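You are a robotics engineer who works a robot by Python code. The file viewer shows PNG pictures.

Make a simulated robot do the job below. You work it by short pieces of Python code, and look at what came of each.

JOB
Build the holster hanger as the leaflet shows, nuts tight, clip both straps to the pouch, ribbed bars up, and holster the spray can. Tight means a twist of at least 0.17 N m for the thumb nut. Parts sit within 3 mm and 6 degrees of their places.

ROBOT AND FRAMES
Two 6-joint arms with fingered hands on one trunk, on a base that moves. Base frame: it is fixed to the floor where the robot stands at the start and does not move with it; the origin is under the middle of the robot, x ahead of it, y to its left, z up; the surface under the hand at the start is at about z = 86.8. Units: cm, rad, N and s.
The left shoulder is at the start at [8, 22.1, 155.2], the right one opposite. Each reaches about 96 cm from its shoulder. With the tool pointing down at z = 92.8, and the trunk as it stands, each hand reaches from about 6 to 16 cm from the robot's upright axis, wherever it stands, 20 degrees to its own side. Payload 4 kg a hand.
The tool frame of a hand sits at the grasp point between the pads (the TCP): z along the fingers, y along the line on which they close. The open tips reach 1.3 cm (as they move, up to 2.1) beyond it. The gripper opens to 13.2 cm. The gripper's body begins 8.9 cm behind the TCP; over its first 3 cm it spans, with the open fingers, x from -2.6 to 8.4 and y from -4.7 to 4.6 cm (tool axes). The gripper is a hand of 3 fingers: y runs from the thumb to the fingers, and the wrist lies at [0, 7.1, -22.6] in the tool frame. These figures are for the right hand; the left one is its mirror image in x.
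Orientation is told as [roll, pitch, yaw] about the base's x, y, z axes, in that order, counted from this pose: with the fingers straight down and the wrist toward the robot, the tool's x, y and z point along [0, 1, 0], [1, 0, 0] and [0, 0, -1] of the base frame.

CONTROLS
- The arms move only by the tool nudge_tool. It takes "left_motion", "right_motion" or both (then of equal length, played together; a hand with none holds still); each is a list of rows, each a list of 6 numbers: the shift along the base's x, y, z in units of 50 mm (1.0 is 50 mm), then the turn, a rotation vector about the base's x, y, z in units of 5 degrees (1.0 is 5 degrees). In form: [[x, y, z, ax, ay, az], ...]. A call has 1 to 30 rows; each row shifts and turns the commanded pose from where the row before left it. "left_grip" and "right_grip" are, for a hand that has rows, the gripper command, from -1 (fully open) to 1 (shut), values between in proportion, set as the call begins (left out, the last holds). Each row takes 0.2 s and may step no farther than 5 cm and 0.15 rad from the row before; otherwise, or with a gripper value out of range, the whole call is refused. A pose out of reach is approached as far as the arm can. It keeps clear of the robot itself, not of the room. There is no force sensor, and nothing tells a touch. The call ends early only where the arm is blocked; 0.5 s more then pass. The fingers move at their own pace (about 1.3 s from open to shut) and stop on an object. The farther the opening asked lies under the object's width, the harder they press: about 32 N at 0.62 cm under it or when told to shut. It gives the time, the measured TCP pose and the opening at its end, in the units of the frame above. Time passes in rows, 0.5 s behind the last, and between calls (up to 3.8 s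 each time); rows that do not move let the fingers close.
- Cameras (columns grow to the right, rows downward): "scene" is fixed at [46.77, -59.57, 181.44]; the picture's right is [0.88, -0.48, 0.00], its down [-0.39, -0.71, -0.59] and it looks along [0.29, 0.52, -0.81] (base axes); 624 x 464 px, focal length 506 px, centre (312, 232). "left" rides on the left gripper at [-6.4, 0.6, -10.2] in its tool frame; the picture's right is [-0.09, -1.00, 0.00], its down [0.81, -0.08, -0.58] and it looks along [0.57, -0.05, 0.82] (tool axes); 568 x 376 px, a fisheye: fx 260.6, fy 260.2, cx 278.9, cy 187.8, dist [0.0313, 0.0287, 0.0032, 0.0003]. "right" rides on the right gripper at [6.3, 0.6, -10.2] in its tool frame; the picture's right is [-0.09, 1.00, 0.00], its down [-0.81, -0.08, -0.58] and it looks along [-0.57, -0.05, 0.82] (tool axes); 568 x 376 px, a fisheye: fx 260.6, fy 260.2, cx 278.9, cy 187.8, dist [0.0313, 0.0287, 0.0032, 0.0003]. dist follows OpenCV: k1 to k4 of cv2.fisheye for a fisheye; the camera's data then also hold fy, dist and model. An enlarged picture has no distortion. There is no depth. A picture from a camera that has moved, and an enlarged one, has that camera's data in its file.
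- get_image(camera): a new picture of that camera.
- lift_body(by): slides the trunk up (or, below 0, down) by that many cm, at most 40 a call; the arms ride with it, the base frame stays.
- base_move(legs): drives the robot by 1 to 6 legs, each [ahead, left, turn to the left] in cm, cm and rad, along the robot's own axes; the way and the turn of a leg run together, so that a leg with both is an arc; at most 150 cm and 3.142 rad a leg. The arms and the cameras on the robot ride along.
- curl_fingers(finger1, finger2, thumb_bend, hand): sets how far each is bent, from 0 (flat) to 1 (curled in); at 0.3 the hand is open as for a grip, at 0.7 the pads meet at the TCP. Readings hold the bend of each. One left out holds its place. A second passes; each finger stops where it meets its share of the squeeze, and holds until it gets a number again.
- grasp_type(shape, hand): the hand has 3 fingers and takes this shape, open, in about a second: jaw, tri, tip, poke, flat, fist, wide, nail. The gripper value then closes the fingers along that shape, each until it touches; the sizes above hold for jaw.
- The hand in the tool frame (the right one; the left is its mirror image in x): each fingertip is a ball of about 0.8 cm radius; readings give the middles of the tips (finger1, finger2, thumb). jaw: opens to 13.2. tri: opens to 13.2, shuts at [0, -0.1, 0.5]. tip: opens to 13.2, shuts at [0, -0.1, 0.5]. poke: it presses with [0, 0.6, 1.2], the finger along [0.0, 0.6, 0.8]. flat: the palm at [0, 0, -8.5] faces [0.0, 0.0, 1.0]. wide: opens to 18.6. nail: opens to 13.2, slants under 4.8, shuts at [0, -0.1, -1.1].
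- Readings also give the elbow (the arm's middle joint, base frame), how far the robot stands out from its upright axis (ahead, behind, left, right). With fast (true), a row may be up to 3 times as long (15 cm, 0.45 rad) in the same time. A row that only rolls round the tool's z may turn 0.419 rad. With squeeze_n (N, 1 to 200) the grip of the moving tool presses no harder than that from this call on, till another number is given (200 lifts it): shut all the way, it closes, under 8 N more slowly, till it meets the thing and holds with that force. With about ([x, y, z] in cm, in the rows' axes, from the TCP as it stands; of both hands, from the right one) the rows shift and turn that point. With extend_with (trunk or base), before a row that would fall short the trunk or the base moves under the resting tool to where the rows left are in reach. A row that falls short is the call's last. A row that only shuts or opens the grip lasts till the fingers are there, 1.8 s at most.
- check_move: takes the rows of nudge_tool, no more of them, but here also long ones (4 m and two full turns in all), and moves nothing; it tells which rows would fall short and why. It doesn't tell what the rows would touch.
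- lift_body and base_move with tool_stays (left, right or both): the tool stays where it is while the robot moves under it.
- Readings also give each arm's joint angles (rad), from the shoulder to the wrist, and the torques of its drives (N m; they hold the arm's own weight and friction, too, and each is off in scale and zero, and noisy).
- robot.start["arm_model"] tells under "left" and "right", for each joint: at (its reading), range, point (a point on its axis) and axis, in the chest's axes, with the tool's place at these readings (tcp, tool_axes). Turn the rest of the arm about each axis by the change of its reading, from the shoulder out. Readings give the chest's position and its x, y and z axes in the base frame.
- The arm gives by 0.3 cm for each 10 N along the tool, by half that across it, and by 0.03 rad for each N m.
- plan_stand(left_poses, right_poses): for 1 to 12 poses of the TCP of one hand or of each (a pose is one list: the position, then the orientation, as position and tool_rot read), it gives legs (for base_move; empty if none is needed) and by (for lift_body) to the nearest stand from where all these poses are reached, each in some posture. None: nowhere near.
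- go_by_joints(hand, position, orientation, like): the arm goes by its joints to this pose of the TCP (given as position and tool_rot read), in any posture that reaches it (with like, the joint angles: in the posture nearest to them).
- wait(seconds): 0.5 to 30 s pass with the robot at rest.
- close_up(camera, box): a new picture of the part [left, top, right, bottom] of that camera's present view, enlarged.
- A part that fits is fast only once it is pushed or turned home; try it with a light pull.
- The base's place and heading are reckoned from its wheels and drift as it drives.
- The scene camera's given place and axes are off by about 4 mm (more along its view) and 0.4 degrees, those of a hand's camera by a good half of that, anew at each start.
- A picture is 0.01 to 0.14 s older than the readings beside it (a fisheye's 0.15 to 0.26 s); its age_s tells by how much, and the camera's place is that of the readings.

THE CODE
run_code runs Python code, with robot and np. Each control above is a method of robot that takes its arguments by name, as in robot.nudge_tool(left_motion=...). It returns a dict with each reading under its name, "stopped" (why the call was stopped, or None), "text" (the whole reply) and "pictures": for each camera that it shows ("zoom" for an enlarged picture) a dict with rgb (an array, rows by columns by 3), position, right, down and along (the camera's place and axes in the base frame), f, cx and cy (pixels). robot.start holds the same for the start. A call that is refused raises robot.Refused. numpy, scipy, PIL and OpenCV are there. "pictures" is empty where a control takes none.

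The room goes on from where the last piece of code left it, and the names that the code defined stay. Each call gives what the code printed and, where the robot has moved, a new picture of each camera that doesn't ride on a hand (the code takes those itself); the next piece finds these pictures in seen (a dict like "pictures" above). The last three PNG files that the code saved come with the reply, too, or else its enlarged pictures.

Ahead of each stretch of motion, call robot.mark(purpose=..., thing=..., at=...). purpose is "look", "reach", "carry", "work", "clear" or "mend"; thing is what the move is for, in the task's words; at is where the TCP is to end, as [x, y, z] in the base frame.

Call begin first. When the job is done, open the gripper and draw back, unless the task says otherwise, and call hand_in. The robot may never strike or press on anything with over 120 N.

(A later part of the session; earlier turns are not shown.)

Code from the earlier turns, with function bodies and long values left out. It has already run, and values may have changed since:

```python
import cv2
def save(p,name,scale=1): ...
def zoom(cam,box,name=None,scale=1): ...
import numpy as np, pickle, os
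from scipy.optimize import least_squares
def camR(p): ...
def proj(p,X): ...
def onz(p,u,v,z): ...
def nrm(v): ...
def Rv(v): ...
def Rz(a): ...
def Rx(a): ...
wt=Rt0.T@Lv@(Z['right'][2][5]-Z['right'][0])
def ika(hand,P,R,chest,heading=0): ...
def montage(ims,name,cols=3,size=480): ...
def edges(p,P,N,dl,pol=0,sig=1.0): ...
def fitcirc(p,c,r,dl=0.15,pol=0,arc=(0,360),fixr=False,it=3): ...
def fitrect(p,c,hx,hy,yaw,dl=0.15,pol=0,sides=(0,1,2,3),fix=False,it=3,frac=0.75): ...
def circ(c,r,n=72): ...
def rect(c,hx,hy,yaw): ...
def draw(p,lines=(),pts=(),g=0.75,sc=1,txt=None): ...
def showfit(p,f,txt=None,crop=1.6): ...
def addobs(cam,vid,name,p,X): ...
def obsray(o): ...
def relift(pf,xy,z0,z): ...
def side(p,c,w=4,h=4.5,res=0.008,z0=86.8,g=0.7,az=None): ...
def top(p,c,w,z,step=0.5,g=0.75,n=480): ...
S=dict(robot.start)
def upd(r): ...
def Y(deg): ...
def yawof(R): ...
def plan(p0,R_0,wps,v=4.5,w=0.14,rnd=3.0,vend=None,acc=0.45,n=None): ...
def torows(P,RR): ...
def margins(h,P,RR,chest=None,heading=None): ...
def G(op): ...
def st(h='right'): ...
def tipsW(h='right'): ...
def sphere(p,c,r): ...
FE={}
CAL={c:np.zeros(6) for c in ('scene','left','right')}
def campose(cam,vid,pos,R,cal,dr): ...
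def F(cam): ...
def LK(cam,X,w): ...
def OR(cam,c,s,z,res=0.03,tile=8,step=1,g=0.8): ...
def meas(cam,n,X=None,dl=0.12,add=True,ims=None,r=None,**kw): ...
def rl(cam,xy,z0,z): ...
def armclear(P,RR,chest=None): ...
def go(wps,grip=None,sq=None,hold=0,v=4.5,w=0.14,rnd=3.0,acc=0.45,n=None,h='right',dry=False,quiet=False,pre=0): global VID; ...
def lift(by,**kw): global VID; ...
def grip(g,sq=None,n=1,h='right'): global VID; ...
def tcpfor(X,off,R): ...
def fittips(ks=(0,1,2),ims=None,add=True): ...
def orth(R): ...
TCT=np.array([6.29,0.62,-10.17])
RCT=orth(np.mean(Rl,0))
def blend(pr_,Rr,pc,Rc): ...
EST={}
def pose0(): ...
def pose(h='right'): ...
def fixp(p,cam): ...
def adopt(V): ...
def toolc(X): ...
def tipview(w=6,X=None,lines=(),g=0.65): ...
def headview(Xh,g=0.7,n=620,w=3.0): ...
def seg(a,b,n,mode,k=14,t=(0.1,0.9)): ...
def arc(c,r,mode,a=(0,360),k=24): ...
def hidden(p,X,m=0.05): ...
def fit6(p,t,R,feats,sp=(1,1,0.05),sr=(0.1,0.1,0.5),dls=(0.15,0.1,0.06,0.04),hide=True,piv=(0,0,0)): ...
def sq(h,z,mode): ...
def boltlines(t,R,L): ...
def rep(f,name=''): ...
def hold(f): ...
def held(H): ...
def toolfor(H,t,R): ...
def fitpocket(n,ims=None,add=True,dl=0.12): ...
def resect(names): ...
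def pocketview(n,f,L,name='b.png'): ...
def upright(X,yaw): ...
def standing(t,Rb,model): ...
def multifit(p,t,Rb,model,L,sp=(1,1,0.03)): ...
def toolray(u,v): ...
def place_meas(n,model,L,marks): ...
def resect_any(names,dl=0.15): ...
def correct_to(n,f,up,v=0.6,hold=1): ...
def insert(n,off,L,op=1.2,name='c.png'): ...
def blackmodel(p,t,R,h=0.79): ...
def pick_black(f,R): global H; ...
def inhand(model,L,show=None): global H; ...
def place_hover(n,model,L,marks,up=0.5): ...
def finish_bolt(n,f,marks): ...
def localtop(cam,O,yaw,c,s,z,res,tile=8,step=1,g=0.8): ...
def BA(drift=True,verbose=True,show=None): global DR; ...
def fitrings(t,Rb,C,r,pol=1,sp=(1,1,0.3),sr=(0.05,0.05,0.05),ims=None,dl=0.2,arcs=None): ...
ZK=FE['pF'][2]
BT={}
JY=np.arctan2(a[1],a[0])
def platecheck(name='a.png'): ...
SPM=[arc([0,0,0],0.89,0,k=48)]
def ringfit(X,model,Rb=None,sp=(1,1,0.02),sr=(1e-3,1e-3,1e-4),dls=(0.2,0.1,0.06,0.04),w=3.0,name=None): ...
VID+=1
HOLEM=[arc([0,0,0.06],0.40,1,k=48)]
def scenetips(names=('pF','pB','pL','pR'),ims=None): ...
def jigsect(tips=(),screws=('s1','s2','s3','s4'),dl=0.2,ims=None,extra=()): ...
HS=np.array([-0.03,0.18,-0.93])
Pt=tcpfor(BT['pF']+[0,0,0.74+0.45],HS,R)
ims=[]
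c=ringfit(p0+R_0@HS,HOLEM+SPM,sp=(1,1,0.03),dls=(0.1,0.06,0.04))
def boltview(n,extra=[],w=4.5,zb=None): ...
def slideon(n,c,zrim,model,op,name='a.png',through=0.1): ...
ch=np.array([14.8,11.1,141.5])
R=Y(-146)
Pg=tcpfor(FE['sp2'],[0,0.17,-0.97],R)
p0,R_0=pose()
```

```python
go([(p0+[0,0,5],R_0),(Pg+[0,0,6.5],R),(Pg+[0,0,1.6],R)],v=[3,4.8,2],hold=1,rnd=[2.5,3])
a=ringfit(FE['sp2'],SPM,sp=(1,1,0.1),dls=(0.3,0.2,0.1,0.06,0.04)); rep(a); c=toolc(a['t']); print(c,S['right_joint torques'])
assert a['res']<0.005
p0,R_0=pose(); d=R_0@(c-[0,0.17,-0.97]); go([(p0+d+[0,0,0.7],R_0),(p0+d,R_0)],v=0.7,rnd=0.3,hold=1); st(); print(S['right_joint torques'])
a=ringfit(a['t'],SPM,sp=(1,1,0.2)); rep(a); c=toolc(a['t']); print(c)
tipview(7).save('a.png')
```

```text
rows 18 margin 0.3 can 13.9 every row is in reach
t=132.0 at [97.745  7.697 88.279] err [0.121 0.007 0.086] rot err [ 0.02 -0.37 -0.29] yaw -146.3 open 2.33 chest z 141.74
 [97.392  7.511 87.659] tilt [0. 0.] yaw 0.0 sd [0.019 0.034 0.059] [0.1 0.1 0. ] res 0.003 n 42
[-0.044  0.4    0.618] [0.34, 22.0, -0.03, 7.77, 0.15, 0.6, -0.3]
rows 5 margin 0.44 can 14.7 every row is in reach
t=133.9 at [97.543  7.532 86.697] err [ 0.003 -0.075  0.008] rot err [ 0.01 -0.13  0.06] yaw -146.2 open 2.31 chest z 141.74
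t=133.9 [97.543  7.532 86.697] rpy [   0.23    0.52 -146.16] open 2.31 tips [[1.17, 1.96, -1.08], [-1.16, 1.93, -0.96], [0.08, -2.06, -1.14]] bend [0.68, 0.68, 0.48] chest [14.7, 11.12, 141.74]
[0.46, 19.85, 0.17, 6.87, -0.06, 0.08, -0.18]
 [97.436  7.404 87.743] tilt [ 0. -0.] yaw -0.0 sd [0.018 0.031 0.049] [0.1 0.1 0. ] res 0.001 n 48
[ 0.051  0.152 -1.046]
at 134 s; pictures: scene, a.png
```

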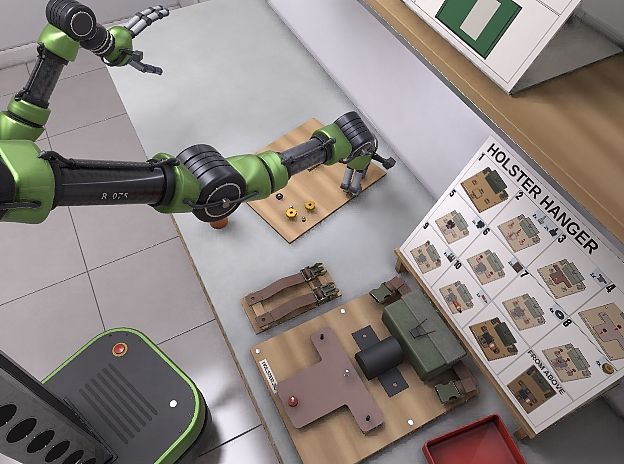

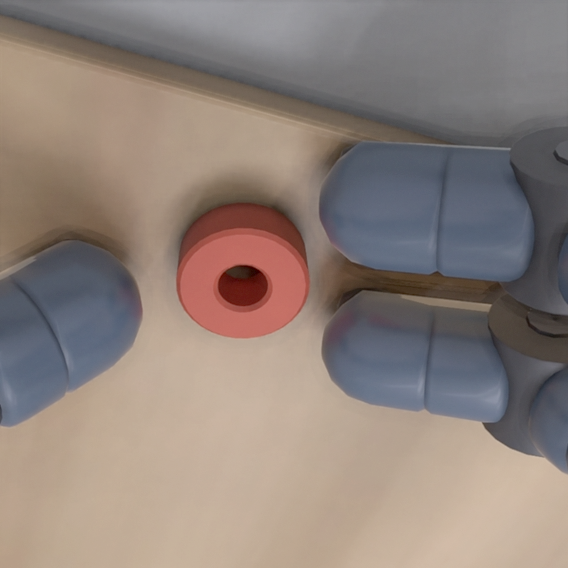

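```python
grip(1,sq=5,n=7); print(S['right_joint torques'])
b=ringfit(a['t'],HOLEM+SPM,sp=(1,1,0.1),dls=(0.12,0.06,0.04)); rep(b); h0=toolc(b['t']); print(h0)
robot.mark(purpose='carry',thing='spacer',at=[68.8,-33,88.5])
p0,R_0=pose(); go([(p0+[0,0,1.0],R_0)],n=2,hold=0); st(); p1,R1=pose()
c=ringfit(p1+R1@h0,HOLEM+SPM,sp=(1,1,0.1),dls=(0.1,0.06,0.04)); rep(c); print(toolc(c['t']))
montage([b['im'],c['im']],'c.png',2,500)
assert c['res']<0.01 and np.linalg.norm(toolc(c['t'])-h0)<0.2 and S['right_opening']>0.7
scenetips(('pB','pL','pR','pF'))
HS=toolc(c['t']); R=Y(-124); Pt=tcpfor(BT['pB']+[0,0,0.74+0.45],HS,R)
go([(p1+[0,0,5.5],R1),(Pt+[0,0,2.3],R),(Pt,R)],v=[2.5,4.5,1.5],rnd=[2.5,1.2],hold=1); st()
ims=[]; jigsect(('pF','pL','pR'),ims=ims); p0,R_0=pose()
c=ringfit(p0+R_0@HS,HOLEM+SPM,sp=(1,1,0.03),dls=(0.1,0.06,0.04)); rep(c); print(toolc(c['t']),'off',c['t']-BT['pB'])
montage([boltview('pB',[circ(c['t'],0.89)]),c['im']]+ims,'a.png',3,400); save(F('right'),'b.png',2)
```

```text
t=136.3 [97.459  7.569 86.655] rpy [   0.17    0.23 -146.22] open 0.87 tips [[1.24, 1.17, -1.05], [-1.13, 1.15, -1.06], [-0.03, -1.35, -1.14]] bend [0.73, 0.73, 0.53] chest [14.7, 11.11, 141.74]
[0.39, 20.97, 0.18, 6.9, -0.08, 0.32, -0.13]
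 [97.406  7.491 87.634] tilt [-0. -0.] yaw 0.0 sd [0.021 0.036 0.058] [0.1 0.1 0. ] res 0.007 n 73
[ 0.038  0.083 -0.979]
rows 2 margin 0.45 can 14.7 every row is in reach
t=137.5 at [97.519  7.512 87.653] err [ 0.06  -0.057 -0.002] rot err [-0.04 -0.06 -0.03] yaw -146.3 open 0.71 chest z 141.74
t=137.5 [97.519  7.512 87.653] rpy [   0.17    0.29 -146.22] open 0.71 tips [[1.22, 1.07, -1.21], [-1.17, 0.93, -1.09], [0.04, -1.13, -1.3]] bend [0.73, 0.74, 0.55] chest [14.74, 11.11, 141.74]
 [97.453  7.363 88.675] tilt [0. 0.] yaw 0.0 sd [0.026 0.044 0.072] [0.1 0.1 0. ] res 0.010 n 56
[ 0.091  0.133 -1.022]
pB [ 0.002 -0.001  0.   ] res 0.002
pL [0. 0. 0.] res 0.003
pR [0.    0.001 0.   ] res 0.005
pF [-0.005  0.064  0.   ] res 0.002
rows 17 margin 0.08 can 14.0 every row is in reach
t=142.0 at [ 68.786 -33.119  90.948] err [-0.023 -0.207 -0.037] rot err [-0.16  0.06 -0.17] yaw -124.2 open 0.0 chest z 141.63
t=142.0 [ 68.786 -33.119  90.948] rpy [   0.06   -0.11 -124.05] open 0.0 tips [[1.2, 0.38, -1.22], [-1.17, 0.36, -1.12], [0.1, -0.6, -1.27]] bend [0.76, 0.77, 0.61] chest [14.53, 10.93, 141.63]
   pR [-0.007  0.025] res 0.006
   s1 [-0.022 -0.017] res 0.005
   s2 [ 0.026 -0.009] res 0.004
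   s4 [ 0.011 -0.08 ] res 0.010
jigsect [0.026 0.019 0.065] [ 0.01 -0.02  0.  ] res [0.023 0.027 0.029]
Traceback (most recent call last):
  File "code79", line 13, in <module>
    c=ringfit(p0+R_0@HS,HOLEM+SPM,sp=(1,1,0.03),dls=(0.1,0.06,0.04)); rep(c); print(toolc(c['t']),'off',c['t']-BT['pB'])
  File "code69", line 4, in ringfit
    Rb=np.eye(3) if Rb is None else Rb; p=LK('right',X,w); f=fit6(p,X,Rb,model,sp=sp,sr=sr,dls=dls); f['p']=p
                                                             ~~~~^^^^^^^^^^^^^^^^^^^^^^^^^^^^^^^^^^
  File "code37", line 31, in fit6
    Pk,E,n,w=[np.concatenate(a) for a in zip(*M)]
    ^^^^^^^^
ValueError: not enough values to unpack (expected 4, got 0)
at 142 s; pictures: scene, c.png
```

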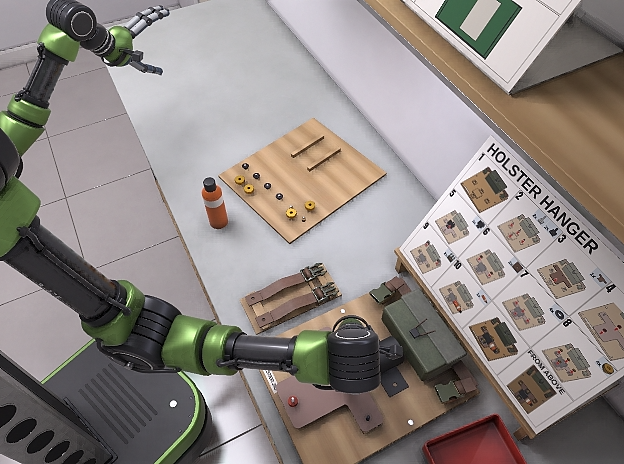

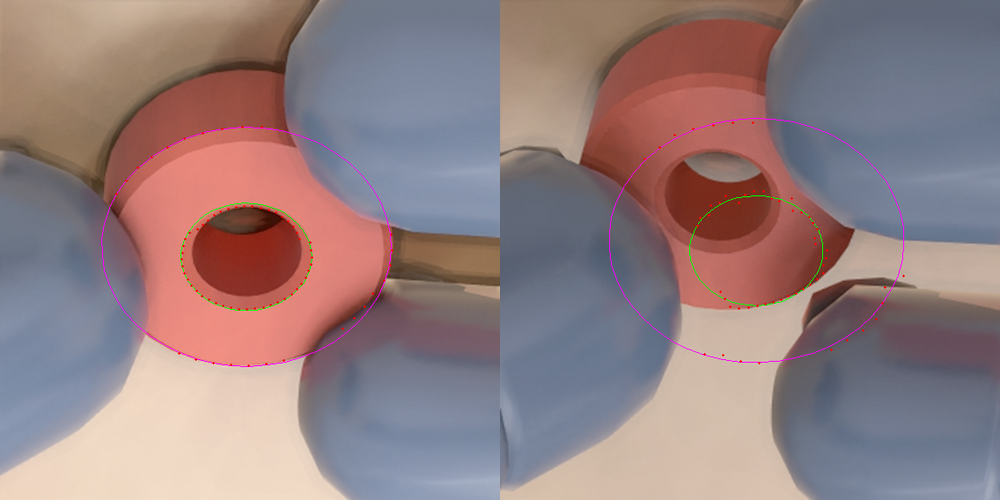

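```python
save(F('right'),'a.png',2)
def findred(p):
    im=p['rgb'].astype(float); m=(im[...,0]>1.7*im[...,1])&(im[...,0]>1.7*im[...,2])&(im[...,0]>90)&(im[...,1]<1.35*im[...,2])
    n,lab,stt,cen=cv2.connectedComponentsWithStats(m.astype(np.uint8)); return [(cen[i].round(1),int(stt[i,4])) for i in range(1,n) if stt[i,4]>=3]
print(findred(F('scene'))); print(findred(F('right')))
zoom('scene',[230,110,500,310],'b.png',1.8); tipview(7).save('c.png')
```

```text
[(array([517.3, 232.3]), 3), (array([510.3, 235.3]), 3), (array([522.3, 241.3]), 3), (array([554.5, 280. ]), 4), (array([455., 302.]), 7), (array([522.5, 310.5]), 4), (array([616. , 328.3]), 3), (array([601., 332.]), 3), (array([558.5, 351.5]), 4), (array([565.7, 360.7]), 3), (array([557.3, 362.7]), 3), (array([571.5, 371.5]), 4), (array([292.1, 400.7]), 51), (array([484. , 418.1]), 20), (array([485. , 449.9]), 1967), (array([466.5, 425.3]), 23), (array([454. , 430.3]), 3), (array([449. , 432.3]), 3), (array([442.5, 435. ]), 8), (array([434.4, 438.4]), 5), (array([429.6, 455. ]), 30)]
[(array([253.1, 144.8]), 730), (array([362.8, 262.8]), 125), (array([375.7, 263.9]), 15), (array([100. , 331.5]), 4), (array([100., 338.]), 7)]
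at 142 s; pictures: a.png, b.png, c.png
```

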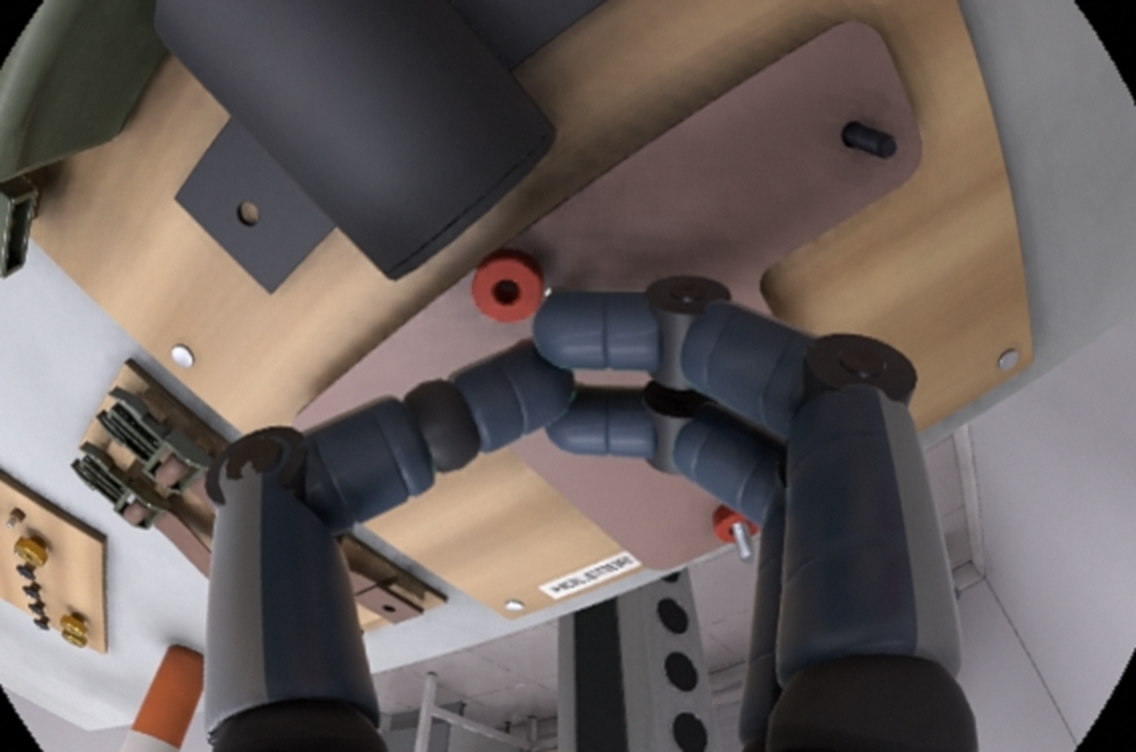

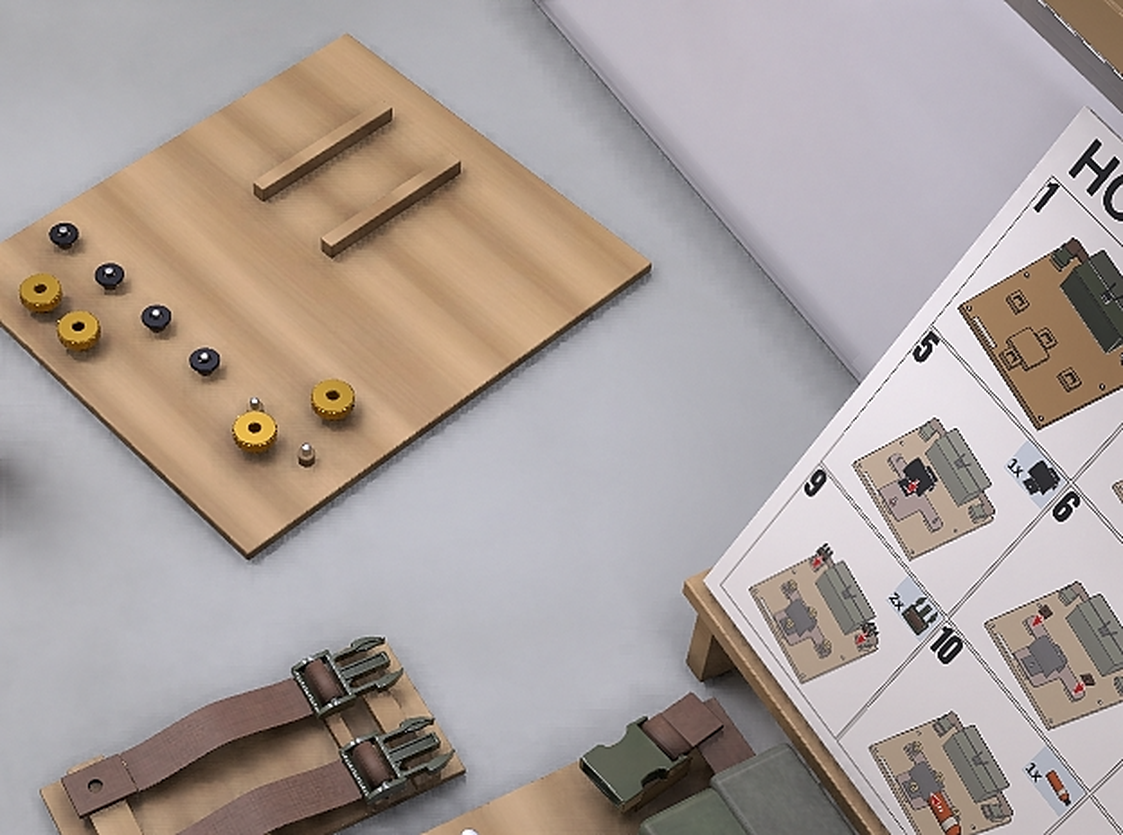

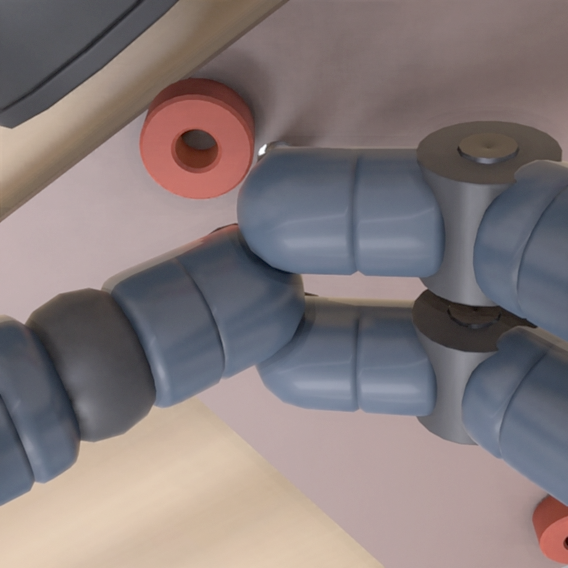

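```python
q=fixp(F('right'),'right'); X=onz(q,253.5,144,ZK+0.3+0.74); print(X)
a=ringfit(X,HOLEM+SPM,sp=(1,1,0.2),sr=(0.2,0.2,1e-4),dls=(0.15,0.1,0.06,0.04)); rep(a); print((a['t']-FE['pF'])@Rz(JY))
OR('right',(69,-32),(12,12),ZK+0.3,0.015,tile=6).save('a.png'); a['im'].save('b.png'); print(S['time_s'])
```

```text
[ 70.173 -32.511  89.278]
 [ 70.078 -32.398  89.227] tilt [-3.7  1.3] yaw -0.0 sd [0.034 0.047 0.113] [1.8 1.7 0. ] res 0.010 n 90
[12.472  0.715  0.989]
142.0
at 142 s; pictures: a.png, b.png
```

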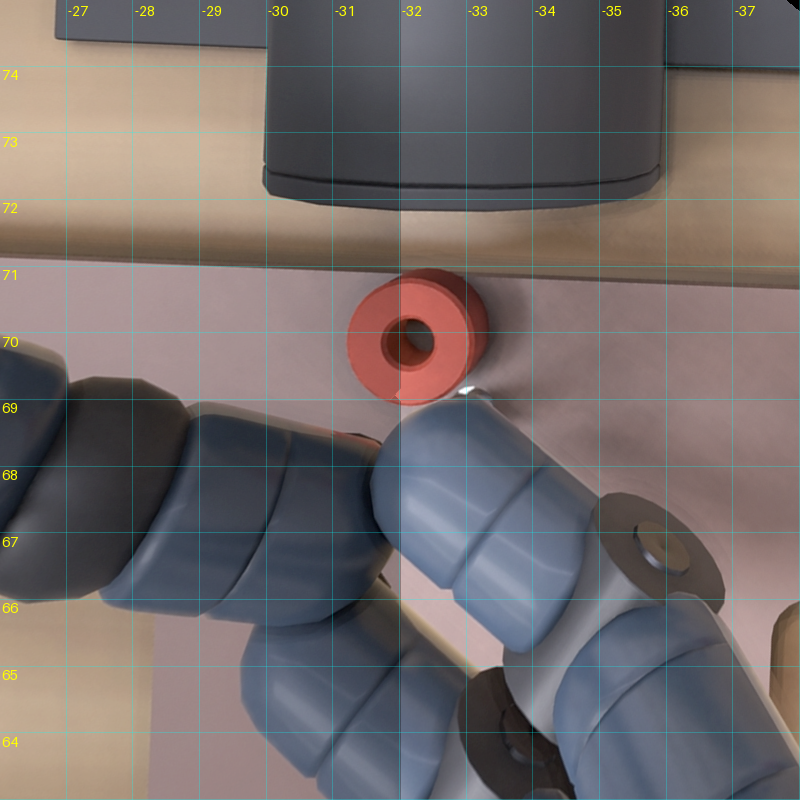

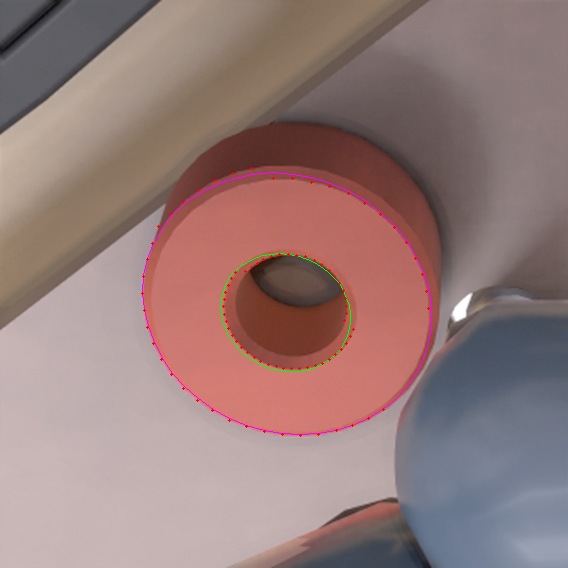

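```python
SP=a['t'].copy(); SP[2]=ZK+0.3+0.74
a=ringfit(SP,HOLEM+SPM,sp=(1,1,0.02),dls=(0.1,0.06,0.04)); SP=a['t']; print(SP)
R=Y(-113); PIN2=np.array([0.60,-0.03,0.56]); Pg=tcpfor(SP,PIN2,R)
robot.mark(purpose='mend',thing='spacer',at=Pg.round(1).tolist())
lift(4)
def curl(f1=None,f2=None,th=None):
    global VID
    kw={k:v for k,v in (('finger1',f1),('finger2',f2),('thumb_bend',th)) if v is not None}
    upd(robot.curl_fingers(hand='right',**kw)); VID+=1; st()
curl(0.62,0.60,0.62)
go([(Pg+[0,0,4.0],R),(Pg+[0,0,2.6],R)],v=[2,1.2],rnd=0.5,hold=1,sq=3.5); st()
ims=[]; jigsect(('pF','pB','pL','pR'),ims=ims)
a=ringfit(SP,HOLEM+SPM,sp=(1,1,0.05),dls=(0.15,0.1,0.06,0.04)); rep(a); print(toolc(a['t']),S['right_joint torques'])
montage([tipview(9),a['im']],'a.png',2,640)
```

```text
[ 70.096 -32.444  89.282]
t=143.2 [ 68.862 -32.9    94.974] rpy [   0.06   -0.11 -124.05] open 0.0 tips [[1.2, 0.38, -1.22], [-1.17, 0.36, -1.12], [0.1, -0.6, -1.27]] bend [0.76, 0.77, 0.61] chest [14.6, 11.02, 145.46]
t=144.7 [ 68.839 -32.91   95.023] rpy [   0.06   -0.11 -124.05] open 0.61 tips [[1.18, 0.83, -0.67], [-1.2, 1.19, -0.61], [-0.03, -0.93, -0.55]] bend [0.74, 0.71, 0.62] chest [14.57, 11.02, 145.46]
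rows 6 margin 0.05 can 29.1 every row is in reach
t=146.6 at [ 69.635 -32.246  92.408] err [ 0.103 -0.009 -0.033] rot err [-0.12  0.21  0.07] yaw -112.9 open 1.45 chest z 145.46
t=146.6 [ 69.635 -32.246  92.408] rpy [  -0.11   -0.23 -112.93] open 1.45 tips [[1.22, 1.07, -0.34], [-1.14, 1.65, -0.08], [-0.02, -1.61, -0.04]] bend [0.71, 0.68, 0.62] chest [14.58, 11.02, 145.46]
   pF [ 0.009 -0.   ] res 0.003
   pR [-0.006 -0.021] res 0.001
   s1 [0.017 0.006] res 0.008
   s2 [-0.008  0.005] res 0.006
   s4 [0.095 0.012] res 0.009
jigsect [-0.039  0.04  -0.097] [0.05 0.06 0.09] res [0.004 0.019 0.015 0.009]
 [ 70.114 -32.387  89.296] tilt [0. 0.] yaw 0.0 sd [0.018 0.013 0.044] [0.1 0.1 0. ] res 0.004 n 85
[ 0.558 -0.043  3.013] [0.0, 14.31, -0.2, 6.44, 0.28, -0.16, -0.14]
at 147 s; pictures: scene, a.png
```

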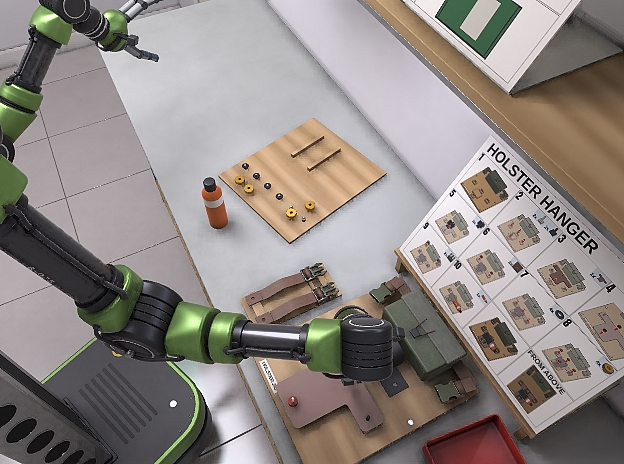

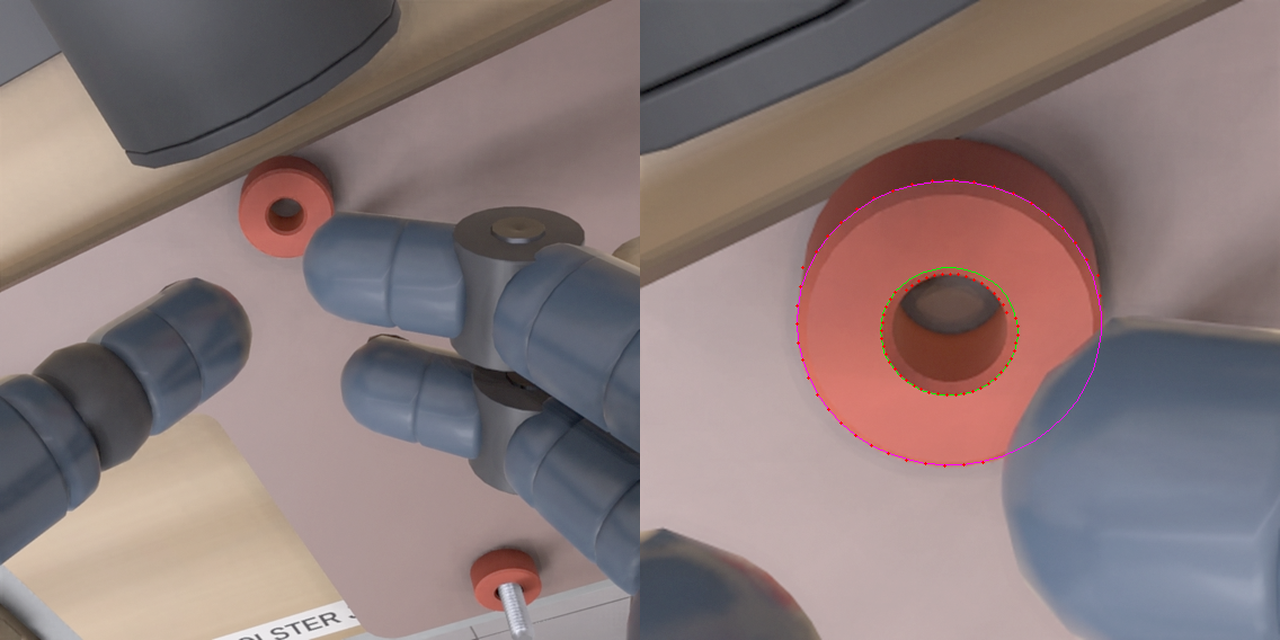

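```python
upd(robot.nudge_tool(right_motion=[[0]*6]*2,squeeze_n=200)); VID+=1; st()
if abs(S['right_bend'][0]-0.62)>0.012: curl(0.62,0.60,0.62)
tipview(9).save('a.png')
```

```text
t=147.2 [ 69.635 -32.245  92.409] rpy [  -0.23   -0.23 -112.93] open 2.9 tips [[1.17, 1.93, 0.56], [-1.18, 2.42, 0.57], [-0.08, -2.18, 0.45]] bend [0.63, 0.61, 0.62] chest [14.58, 11.02, 145.46]
at 147 s; pictures: scene, a.png
```

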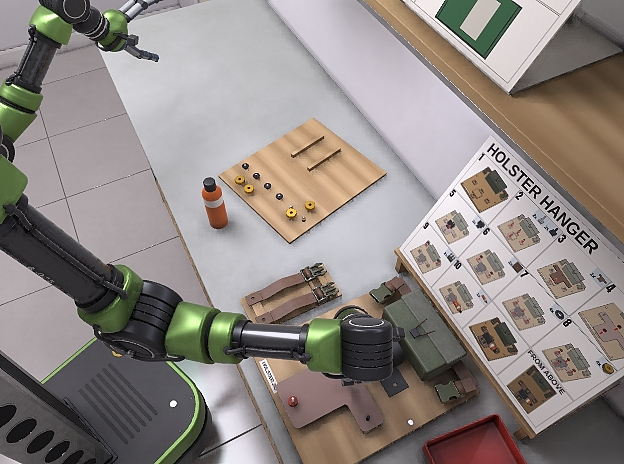

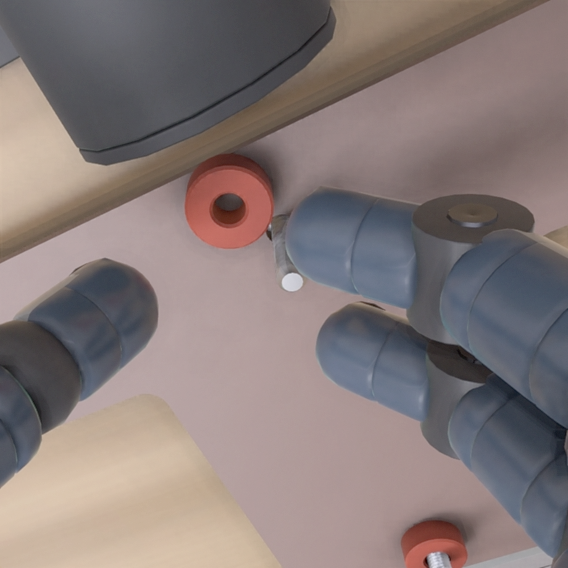

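```python
a=ringfit(a['t'],SPM,sp=(1,1,0.1),dls=(0.15,0.1,0.06,0.04)); c=toolc(a['t']); print(c)
p0,R_0=pose(); d=R_0@(c-[0.61,-0.05,0.57]); go([(p0+d+[0,0,1.2],R_0),(p0+d,R_0)],v=[1.2,0.7],rnd=0.3,hold=1,sq=3.5); st(); print(S['right_joint torques'])
a=ringfit(a['t'],SPM,sp=(1,1,0.2)); rep(a); c=toolc(a['t']); print(c)
tipview(7).save('a.png')
```

```text
[ 0.574 -0.045  3.005]
rows 6 margin 0.07 can 29.1 every row is in reach
t=148.6 at [ 69.483 -32.347  90.001] err [-0.106 -0.106  0.027] rot err [ 0.07 -0.01 -0.01] yaw -112.9 open 3.04 chest z 145.46
t=148.6 [ 69.483 -32.347  90.001] rpy [  -0.23   -0.11 -112.93] open 3.04 tips [[1.17, 2.11, 0.54], [-1.17, 2.48, 0.48], [-0.08, -2.18, 0.45]] bend [0.62, 0.6, 0.62] chest [14.58, 11.02, 145.46]
[0.3, 13.58, 0.18, 6.78, 0.23, -0.11, -0.18]
 [ 70.189 -32.473  89.324] tilt [ 0. -0.] yaw -0.0 sd [0.026 0.018 0.057] [0.1 0.1 0. ] res 0.002 n 48
[ 0.703 -0.16   0.674]
at 149 s; pictures: scene, a.png
```

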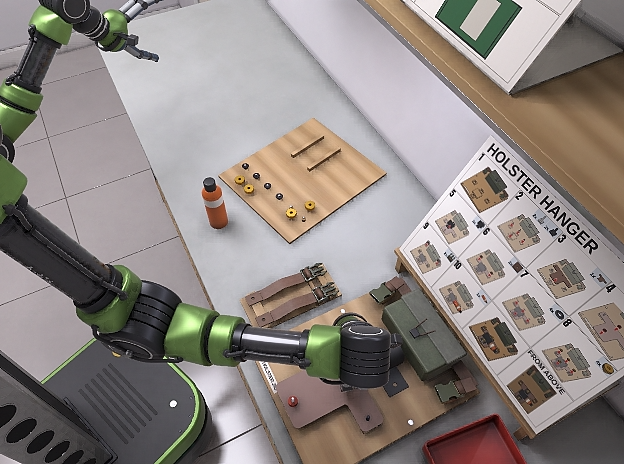

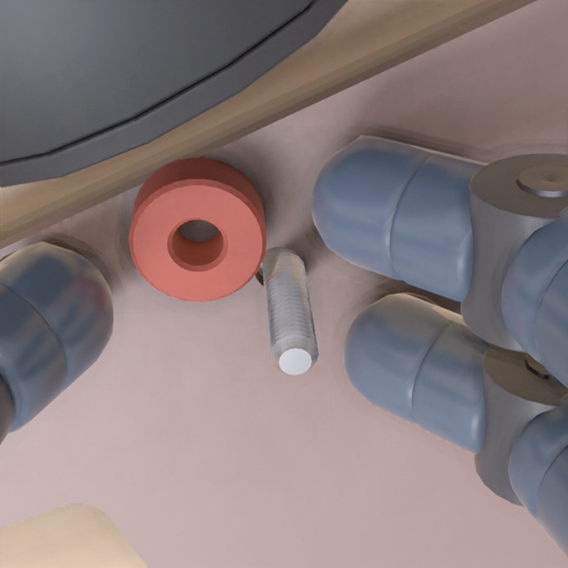

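```python
p0,R_0=pose(); d=R_0@((c-[0.61,-0.05,0.55])*[0.8,0.8,1.2]); go([(p0+d,R_0)],n=1,hold=1); print(S['right_joint torques'])
a=ringfit(a['t'],SPM,sp=(1,1,0.2)); c=toolc(a['t']); print(c); i0=tipview(6)
assert abs((c[:2]-[0.61,-0.05])@[0.94,-0.35])<0.13 and c[2]<0.66
curl(f1=0.69,th=0.69); print(S['right_joint torques'])
upd(robot.wait(seconds=1.0)); VID+=1; st()
b=ringfit(a['t'],HOLEM+SPM,sp=(1,1,0.1),dls=(0.15,0.08,0.04)); rep(b); print(toolc(b['t']))
montage([i0,tipview(6)],'a.png',2,640)
```

```text
rows 2 margin 0.12 can 29.1 every row is in reach
t=149.7 at [ 69.54  -32.181  89.943] err [-0.045  0.113  0.092] rot err [-0.03 -0.11  0.01] yaw -112.9 open 2.93 chest z 145.54
[0.88, 13.63, -0.17, 5.81, 0.19, 0.29, -0.42]
[0.624 0.005 0.572]
t=150.6 [ 69.572 -32.23   89.935] rpy [  -0.06   -0.11 -112.87] open 2.75 tips [[1.15, 1.76, 0.47], [-1.21, 2.48, 0.53], [0.03, -2.3, 0.35]] bend [0.64, 0.6, 0.61] chest [14.64, 10.94, 145.54]
[-0.02, 12.32, -0.82, 5.42, 0.31, 0.2, -0.17]
t=151.6 [ 69.557 -32.215  89.875] rpy [   0.06   -0.17 -112.87] open 2.85 tips [[1.28, 1.75, 0.59], [-1.26, 2.48, 0.48], [0.0, -2.35, 0.4]] bend [0.64, 0.61, 0.61] chest [14.64, 10.95, 145.53]
 [ 70.114 -32.388  89.294] tilt [-0. -0.] yaw 0.0 sd [0.026 0.017 0.054] [0.1 0.1 0. ] res 0.004 n 96
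[ 0.58  -0.059  0.581]
at 152 s; pictures: scene, a.png
```

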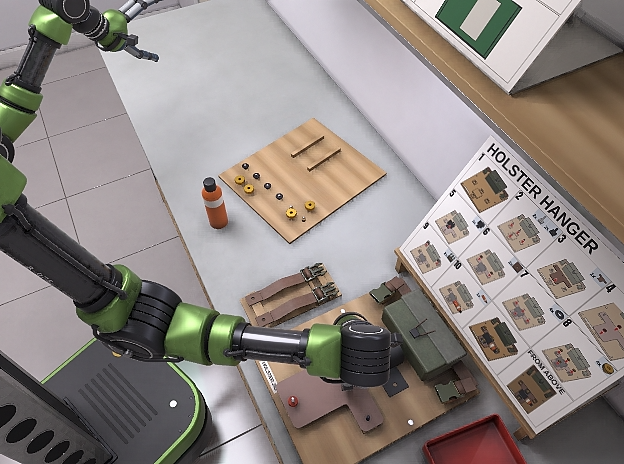

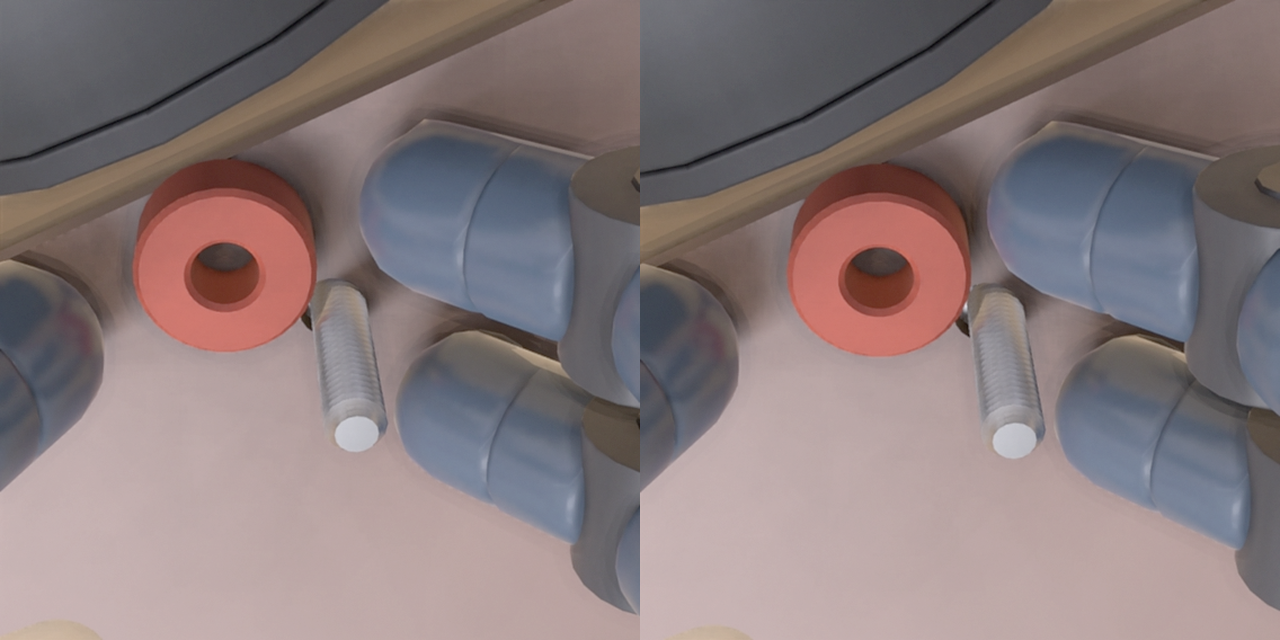

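```python
p0,R_0=pose(); go([(p0+[0,0,0.13],R_0)],n=1,hold=1,sq=5); st(); print(S['right_joint torques'])
a=ringfit(a['t'],SPM,sp=(1,1,0.2)); c=toolc(a['t']); print(c)
curl(f1=0.68,th=0.68); print(S['right_joint torques'])
upd(robot.wait(seconds=0.6)); VID+=1; st()
b=ringfit(a['t'],HOLEM+SPM,sp=(1,1,0.1),dls=(0.15,0.08,0.04)); rep(b); print(toolc(b['t']))
montage([tipview(6),b['im']],'a.png',2,640)
```

```text
rows 2 margin 0.13 can 29.1 every row is in reach
t=152.1 at [ 69.56  -32.195  89.886] err [ 0.003  0.02  -0.119] rot err [0.01 0.01 0.01] yaw -112.9 open 2.94 chest z 145.57
t=152.1 [ 69.56  -32.195  89.886] rpy [   0.06   -0.17 -112.87] open 2.94 tips [[1.28, 1.75, 0.59], [-1.18, 2.46, 0.48], [0.08, -2.54, 0.39]] bend [0.64, 0.6, 0.6] chest [14.59, 11.03, 145.57]
[0.07, 12.47, -0.05, 5.92, 0.44, -0.4, -0.17]
[ 0.599 -0.053  0.569]
t=153.6 [ 69.56  -32.227  90.035] rpy [  -0.06    0.   -112.87] open 1.73 tips [[1.16, 1.62, 0.6], [-1.18, 2.46, 0.48], [-0.03, -1.39, 0.35]] bend [0.65, 0.6, 0.66] chest [14.6, 11.02, 145.57]
[0.51, 13.35, -0.01, 5.95, 0.17, -0.02, -0.18]
t=154.2 [ 69.573 -32.157  90.066] rpy [  -0.06    0.   -112.87] open 1.53 tips [[1.26, 1.67, 0.61], [-1.18, 2.46, 0.48], [0.03, -1.08, 0.45]] bend [0.64, 0.6, 0.7] chest [14.58, 11.07, 145.57]
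 [ 69.996 -32.536  89.25 ] tilt [-0. -0.] yaw 0.0 sd [0.036 0.019 0.072] [0.1 0.1 0. ] res 0.012 n 78
[0.539 0.183 0.815]
at 154 s; pictures: scene, a.png
```

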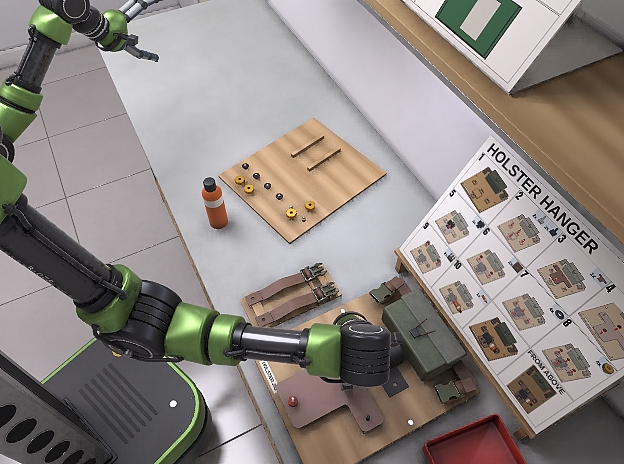

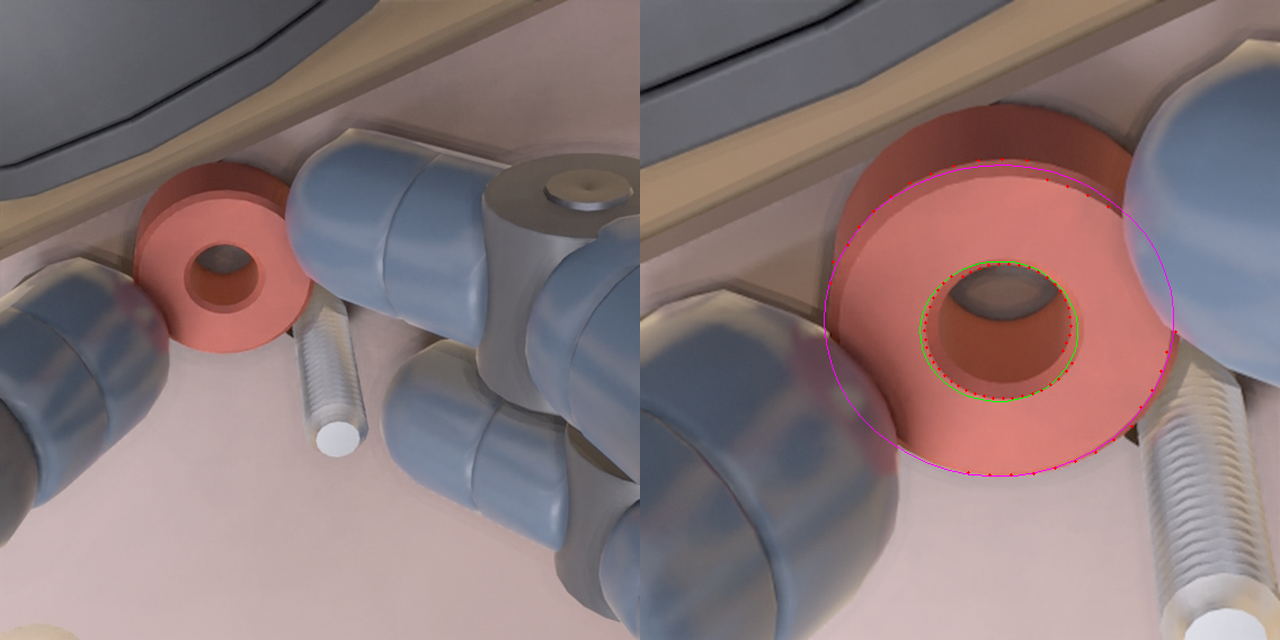

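```python
curl(f1=0.655,th=0.668)
p0,R_0=pose(); Rn=R_0@Rx(np.radians(-2.0)); piv=np.array([0.6,0.1,0.5]); 
print('thumb dz',(Rn@[0,-1.4,0.4]-Rn@piv)[2]-(R_0@[0,-1.4,0.4]-R_0@piv)[2])
go([(p0+R_0@piv-Rn@piv+[0,0,-0.27],Rn)],n=2,hold=1); st(); print(S['right_joint torques'])
b=ringfit(b['t'],SPM+[arc([0,0,0.06],0.39,1,a=(0,360),k=48)],sp=(1,1,0.1),dls=(0.1,0.06,0.04)); rep(b); print(toolc(b['t']),tipsW()-b['t'])
montage([tipview(6),b['im']],'a.png',2,640)
```

```text
t=155.7 [ 69.603 -32.182  90.058] rpy [  -0.17    0.   -112.87] open 2.26 tips [[1.26, 1.67, 0.61], [-1.22, 2.44, 0.53], [-0.04, -1.92, 0.51]] bend [0.65, 0.6, 0.65] chest [14.54, 11.06, 145.58]
thumb dz -0.052408884186944504
rows 3 margin 0.13 can 28.8 every row is in reach
t=156.9 at [ 69.583 -32.265  89.943] err [-0.026 -0.1    0.159] rot err [-0.08 -0.38  0.01] yaw -112.9 open 2.09 chest z 145.59
t=156.9 [ 69.583 -32.265  89.943] rpy [   0.29   -1.89 -112.93] open 2.09 tips [[1.2, 1.67, 0.56], [-1.2, 2.55, 0.45], [0.01, -1.69, 0.45]] bend [0.65, 0.6, 0.65] chest [14.71, 10.94, 145.59]
[-0.09, 10.21, -0.46, 5.43, 0.12, -0.08, -0.08]
 [ 70.043 -32.427  89.193] tilt [-0.  0.] yaw -0.0 sd [0.034 0.018 0.068] [0.1 0.1 0. ] res 0.010 n 90
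[ 0.484 -0.055  0.751] [[-0.01  -1.861  0.25 ]
 [-2.562 -1.733  0.382]
 [ 0.202  1.699  0.245]]
at 157 s; pictures: scene, a.png
```

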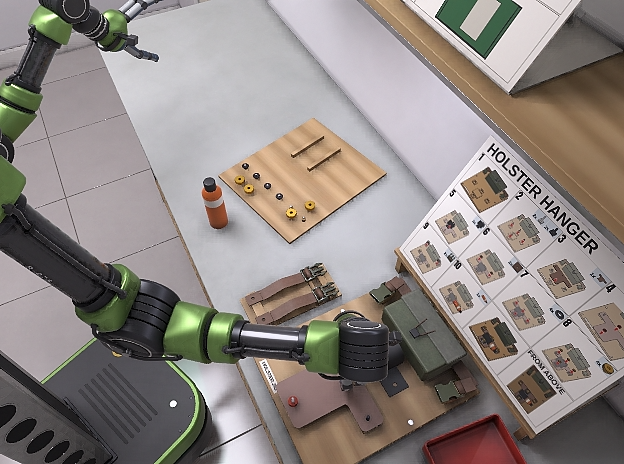

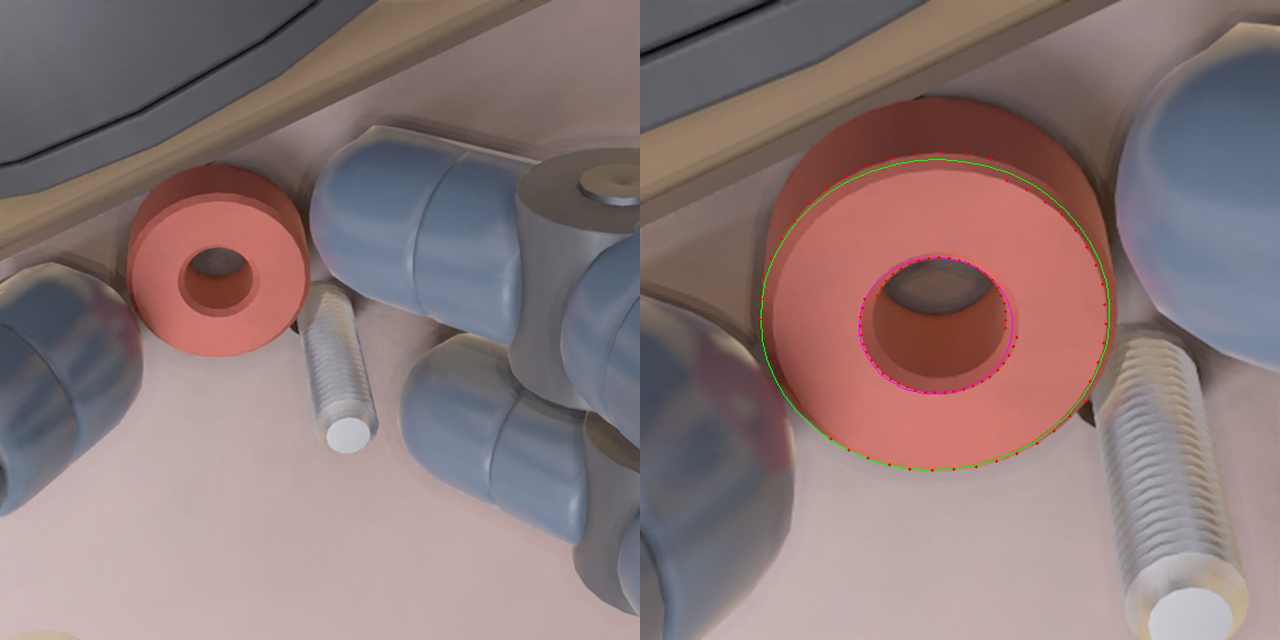

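```python
p0,R_0=pose(); go([(p0+[0,0,0.10],R_0)],n=1,sq=14); print(S['right_joint torques'])
curl(f1=0.668,th=0.675); print(S['right_joint torques'])
b=ringfit(np.r_[b['t'][:2],ZK+1.04],SPM,sp=(1,1,0.1),dls=(0.12,0.06,0.04)); rep(b); print(toolc(b['t']),tipsW()-b['t'])
montage([tipview(6),b['im']],'a.png',2,640)
```

```text
rows 1 margin 0.13 can 28.8 every row is in reach
t=157.2 at [ 69.59  -32.245  89.905] err [ 0.007  0.021 -0.138] rot err [0.01 0.02 0.  ] yaw -112.9 open 2.08 chest z 145.58
[0.1, 12.21, -0.55, 4.87, 0.17, -0.19, -0.2]
t=158.7 [ 69.577 -32.317  89.986] rpy [   0.06   -2.01 -112.93] open 1.53 tips [[1.28, 1.07, 0.39], [-1.2, 2.55, 0.45], [0.03, -1.66, 0.27]] bend [0.68, 0.6, 0.64] chest [14.75, 10.92, 145.59]
[0.01, 12.05, 0.22, 5.28, 0.23, -0.13, -0.15]
 [ 70.127 -32.362  89.385] tilt [0. 0.] yaw 0.0 sd [0.033 0.022 0.066] [0.1 0.1 0. ] res 0.006 n 27
[ 0.524 -0.193  0.595] [[ 0.206 -1.451  0.249]
 [-2.656 -1.847  0.238]
 [ 0.121  1.553  0.275]]
at 159 s; pictures: scene, a.png
```

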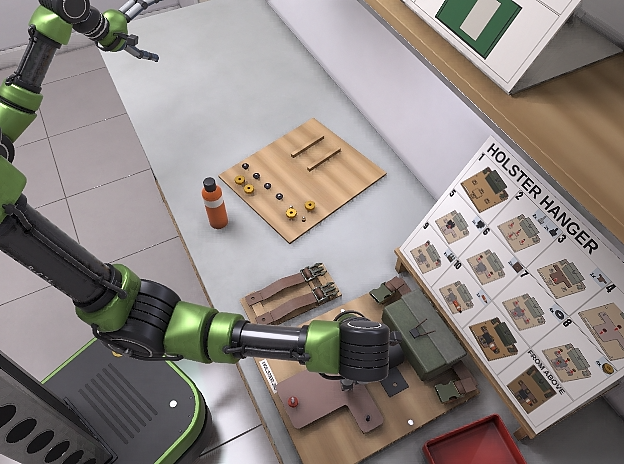

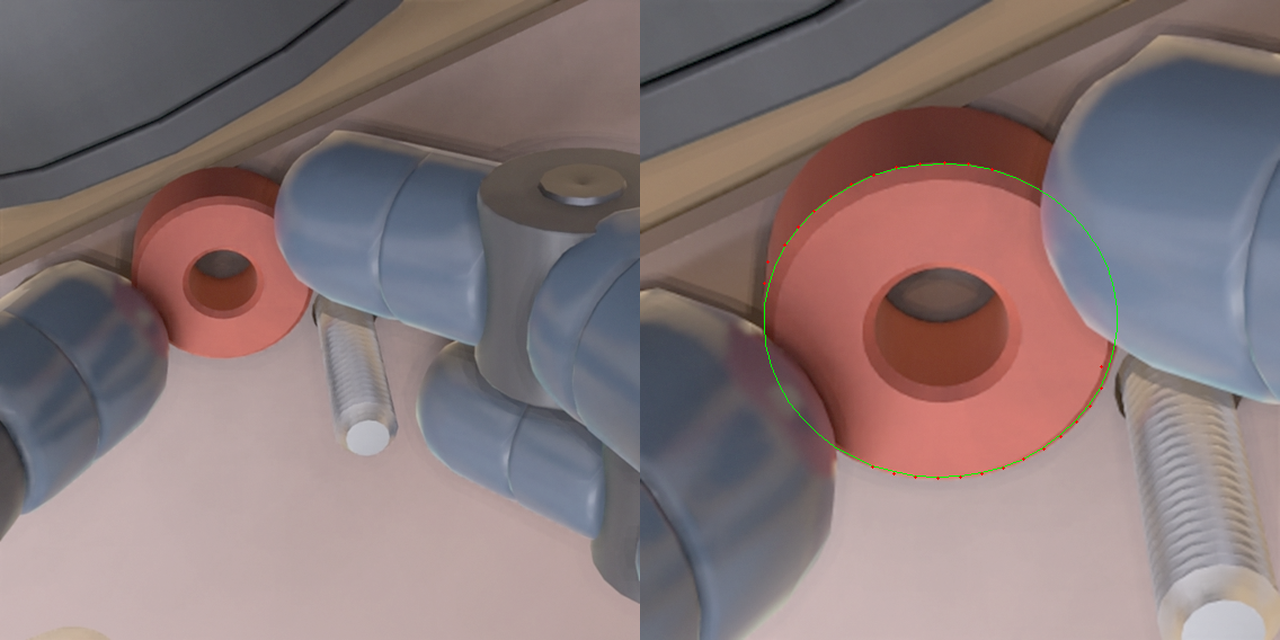

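```python
h0=toolc(b['t']); p0,R_0=pose(); go([(p0+[0,0,0.6],R_0)],n=3,hold=1); st(); print(S['right_joint torques']); p1,R1=pose()
c=ringfit(p1+R1@h0,SPM,sp=(1,1,0.15),dls=(0.15,0.08,0.04)); rep(c); print(toolc(c['t']),h0)
montage([tipview(6),c['im']],'a.png',2,640)
```

```text
rows 4 margin 0.12 can 28.8 every row is in reach
t=160.0 at [ 69.543 -32.168  90.406] err [-0.034  0.148 -0.18 ] rot err [-0.03  0.12  0.03] yaw -112.9 open 1.6 chest z 145.37
t=160.0 [ 69.543 -32.168  90.406] rpy [  -0.06   -2.01 -112.93] open 1.6 tips [[1.21, 1.2, 0.48], [-1.2, 2.55, 0.45], [0.0, -1.68, 0.39]] bend [0.68, 0.6, 0.66] chest [14.7, 10.86, 145.37]
[0.81, 14.99, -0.25, 7.27, 0.31, -0.11, -0.2]
 [ 70.215 -32.034  89.785] tilt [-0. -0.] yaw 0.0 sd [0.035 0.02  0.074] [0.1 0.1 0. ] res 0.003 n 32
[ 0.568 -0.407  0.606] [ 0.524 -0.193  0.595]
at 160 s; pictures: scene, a.png
```

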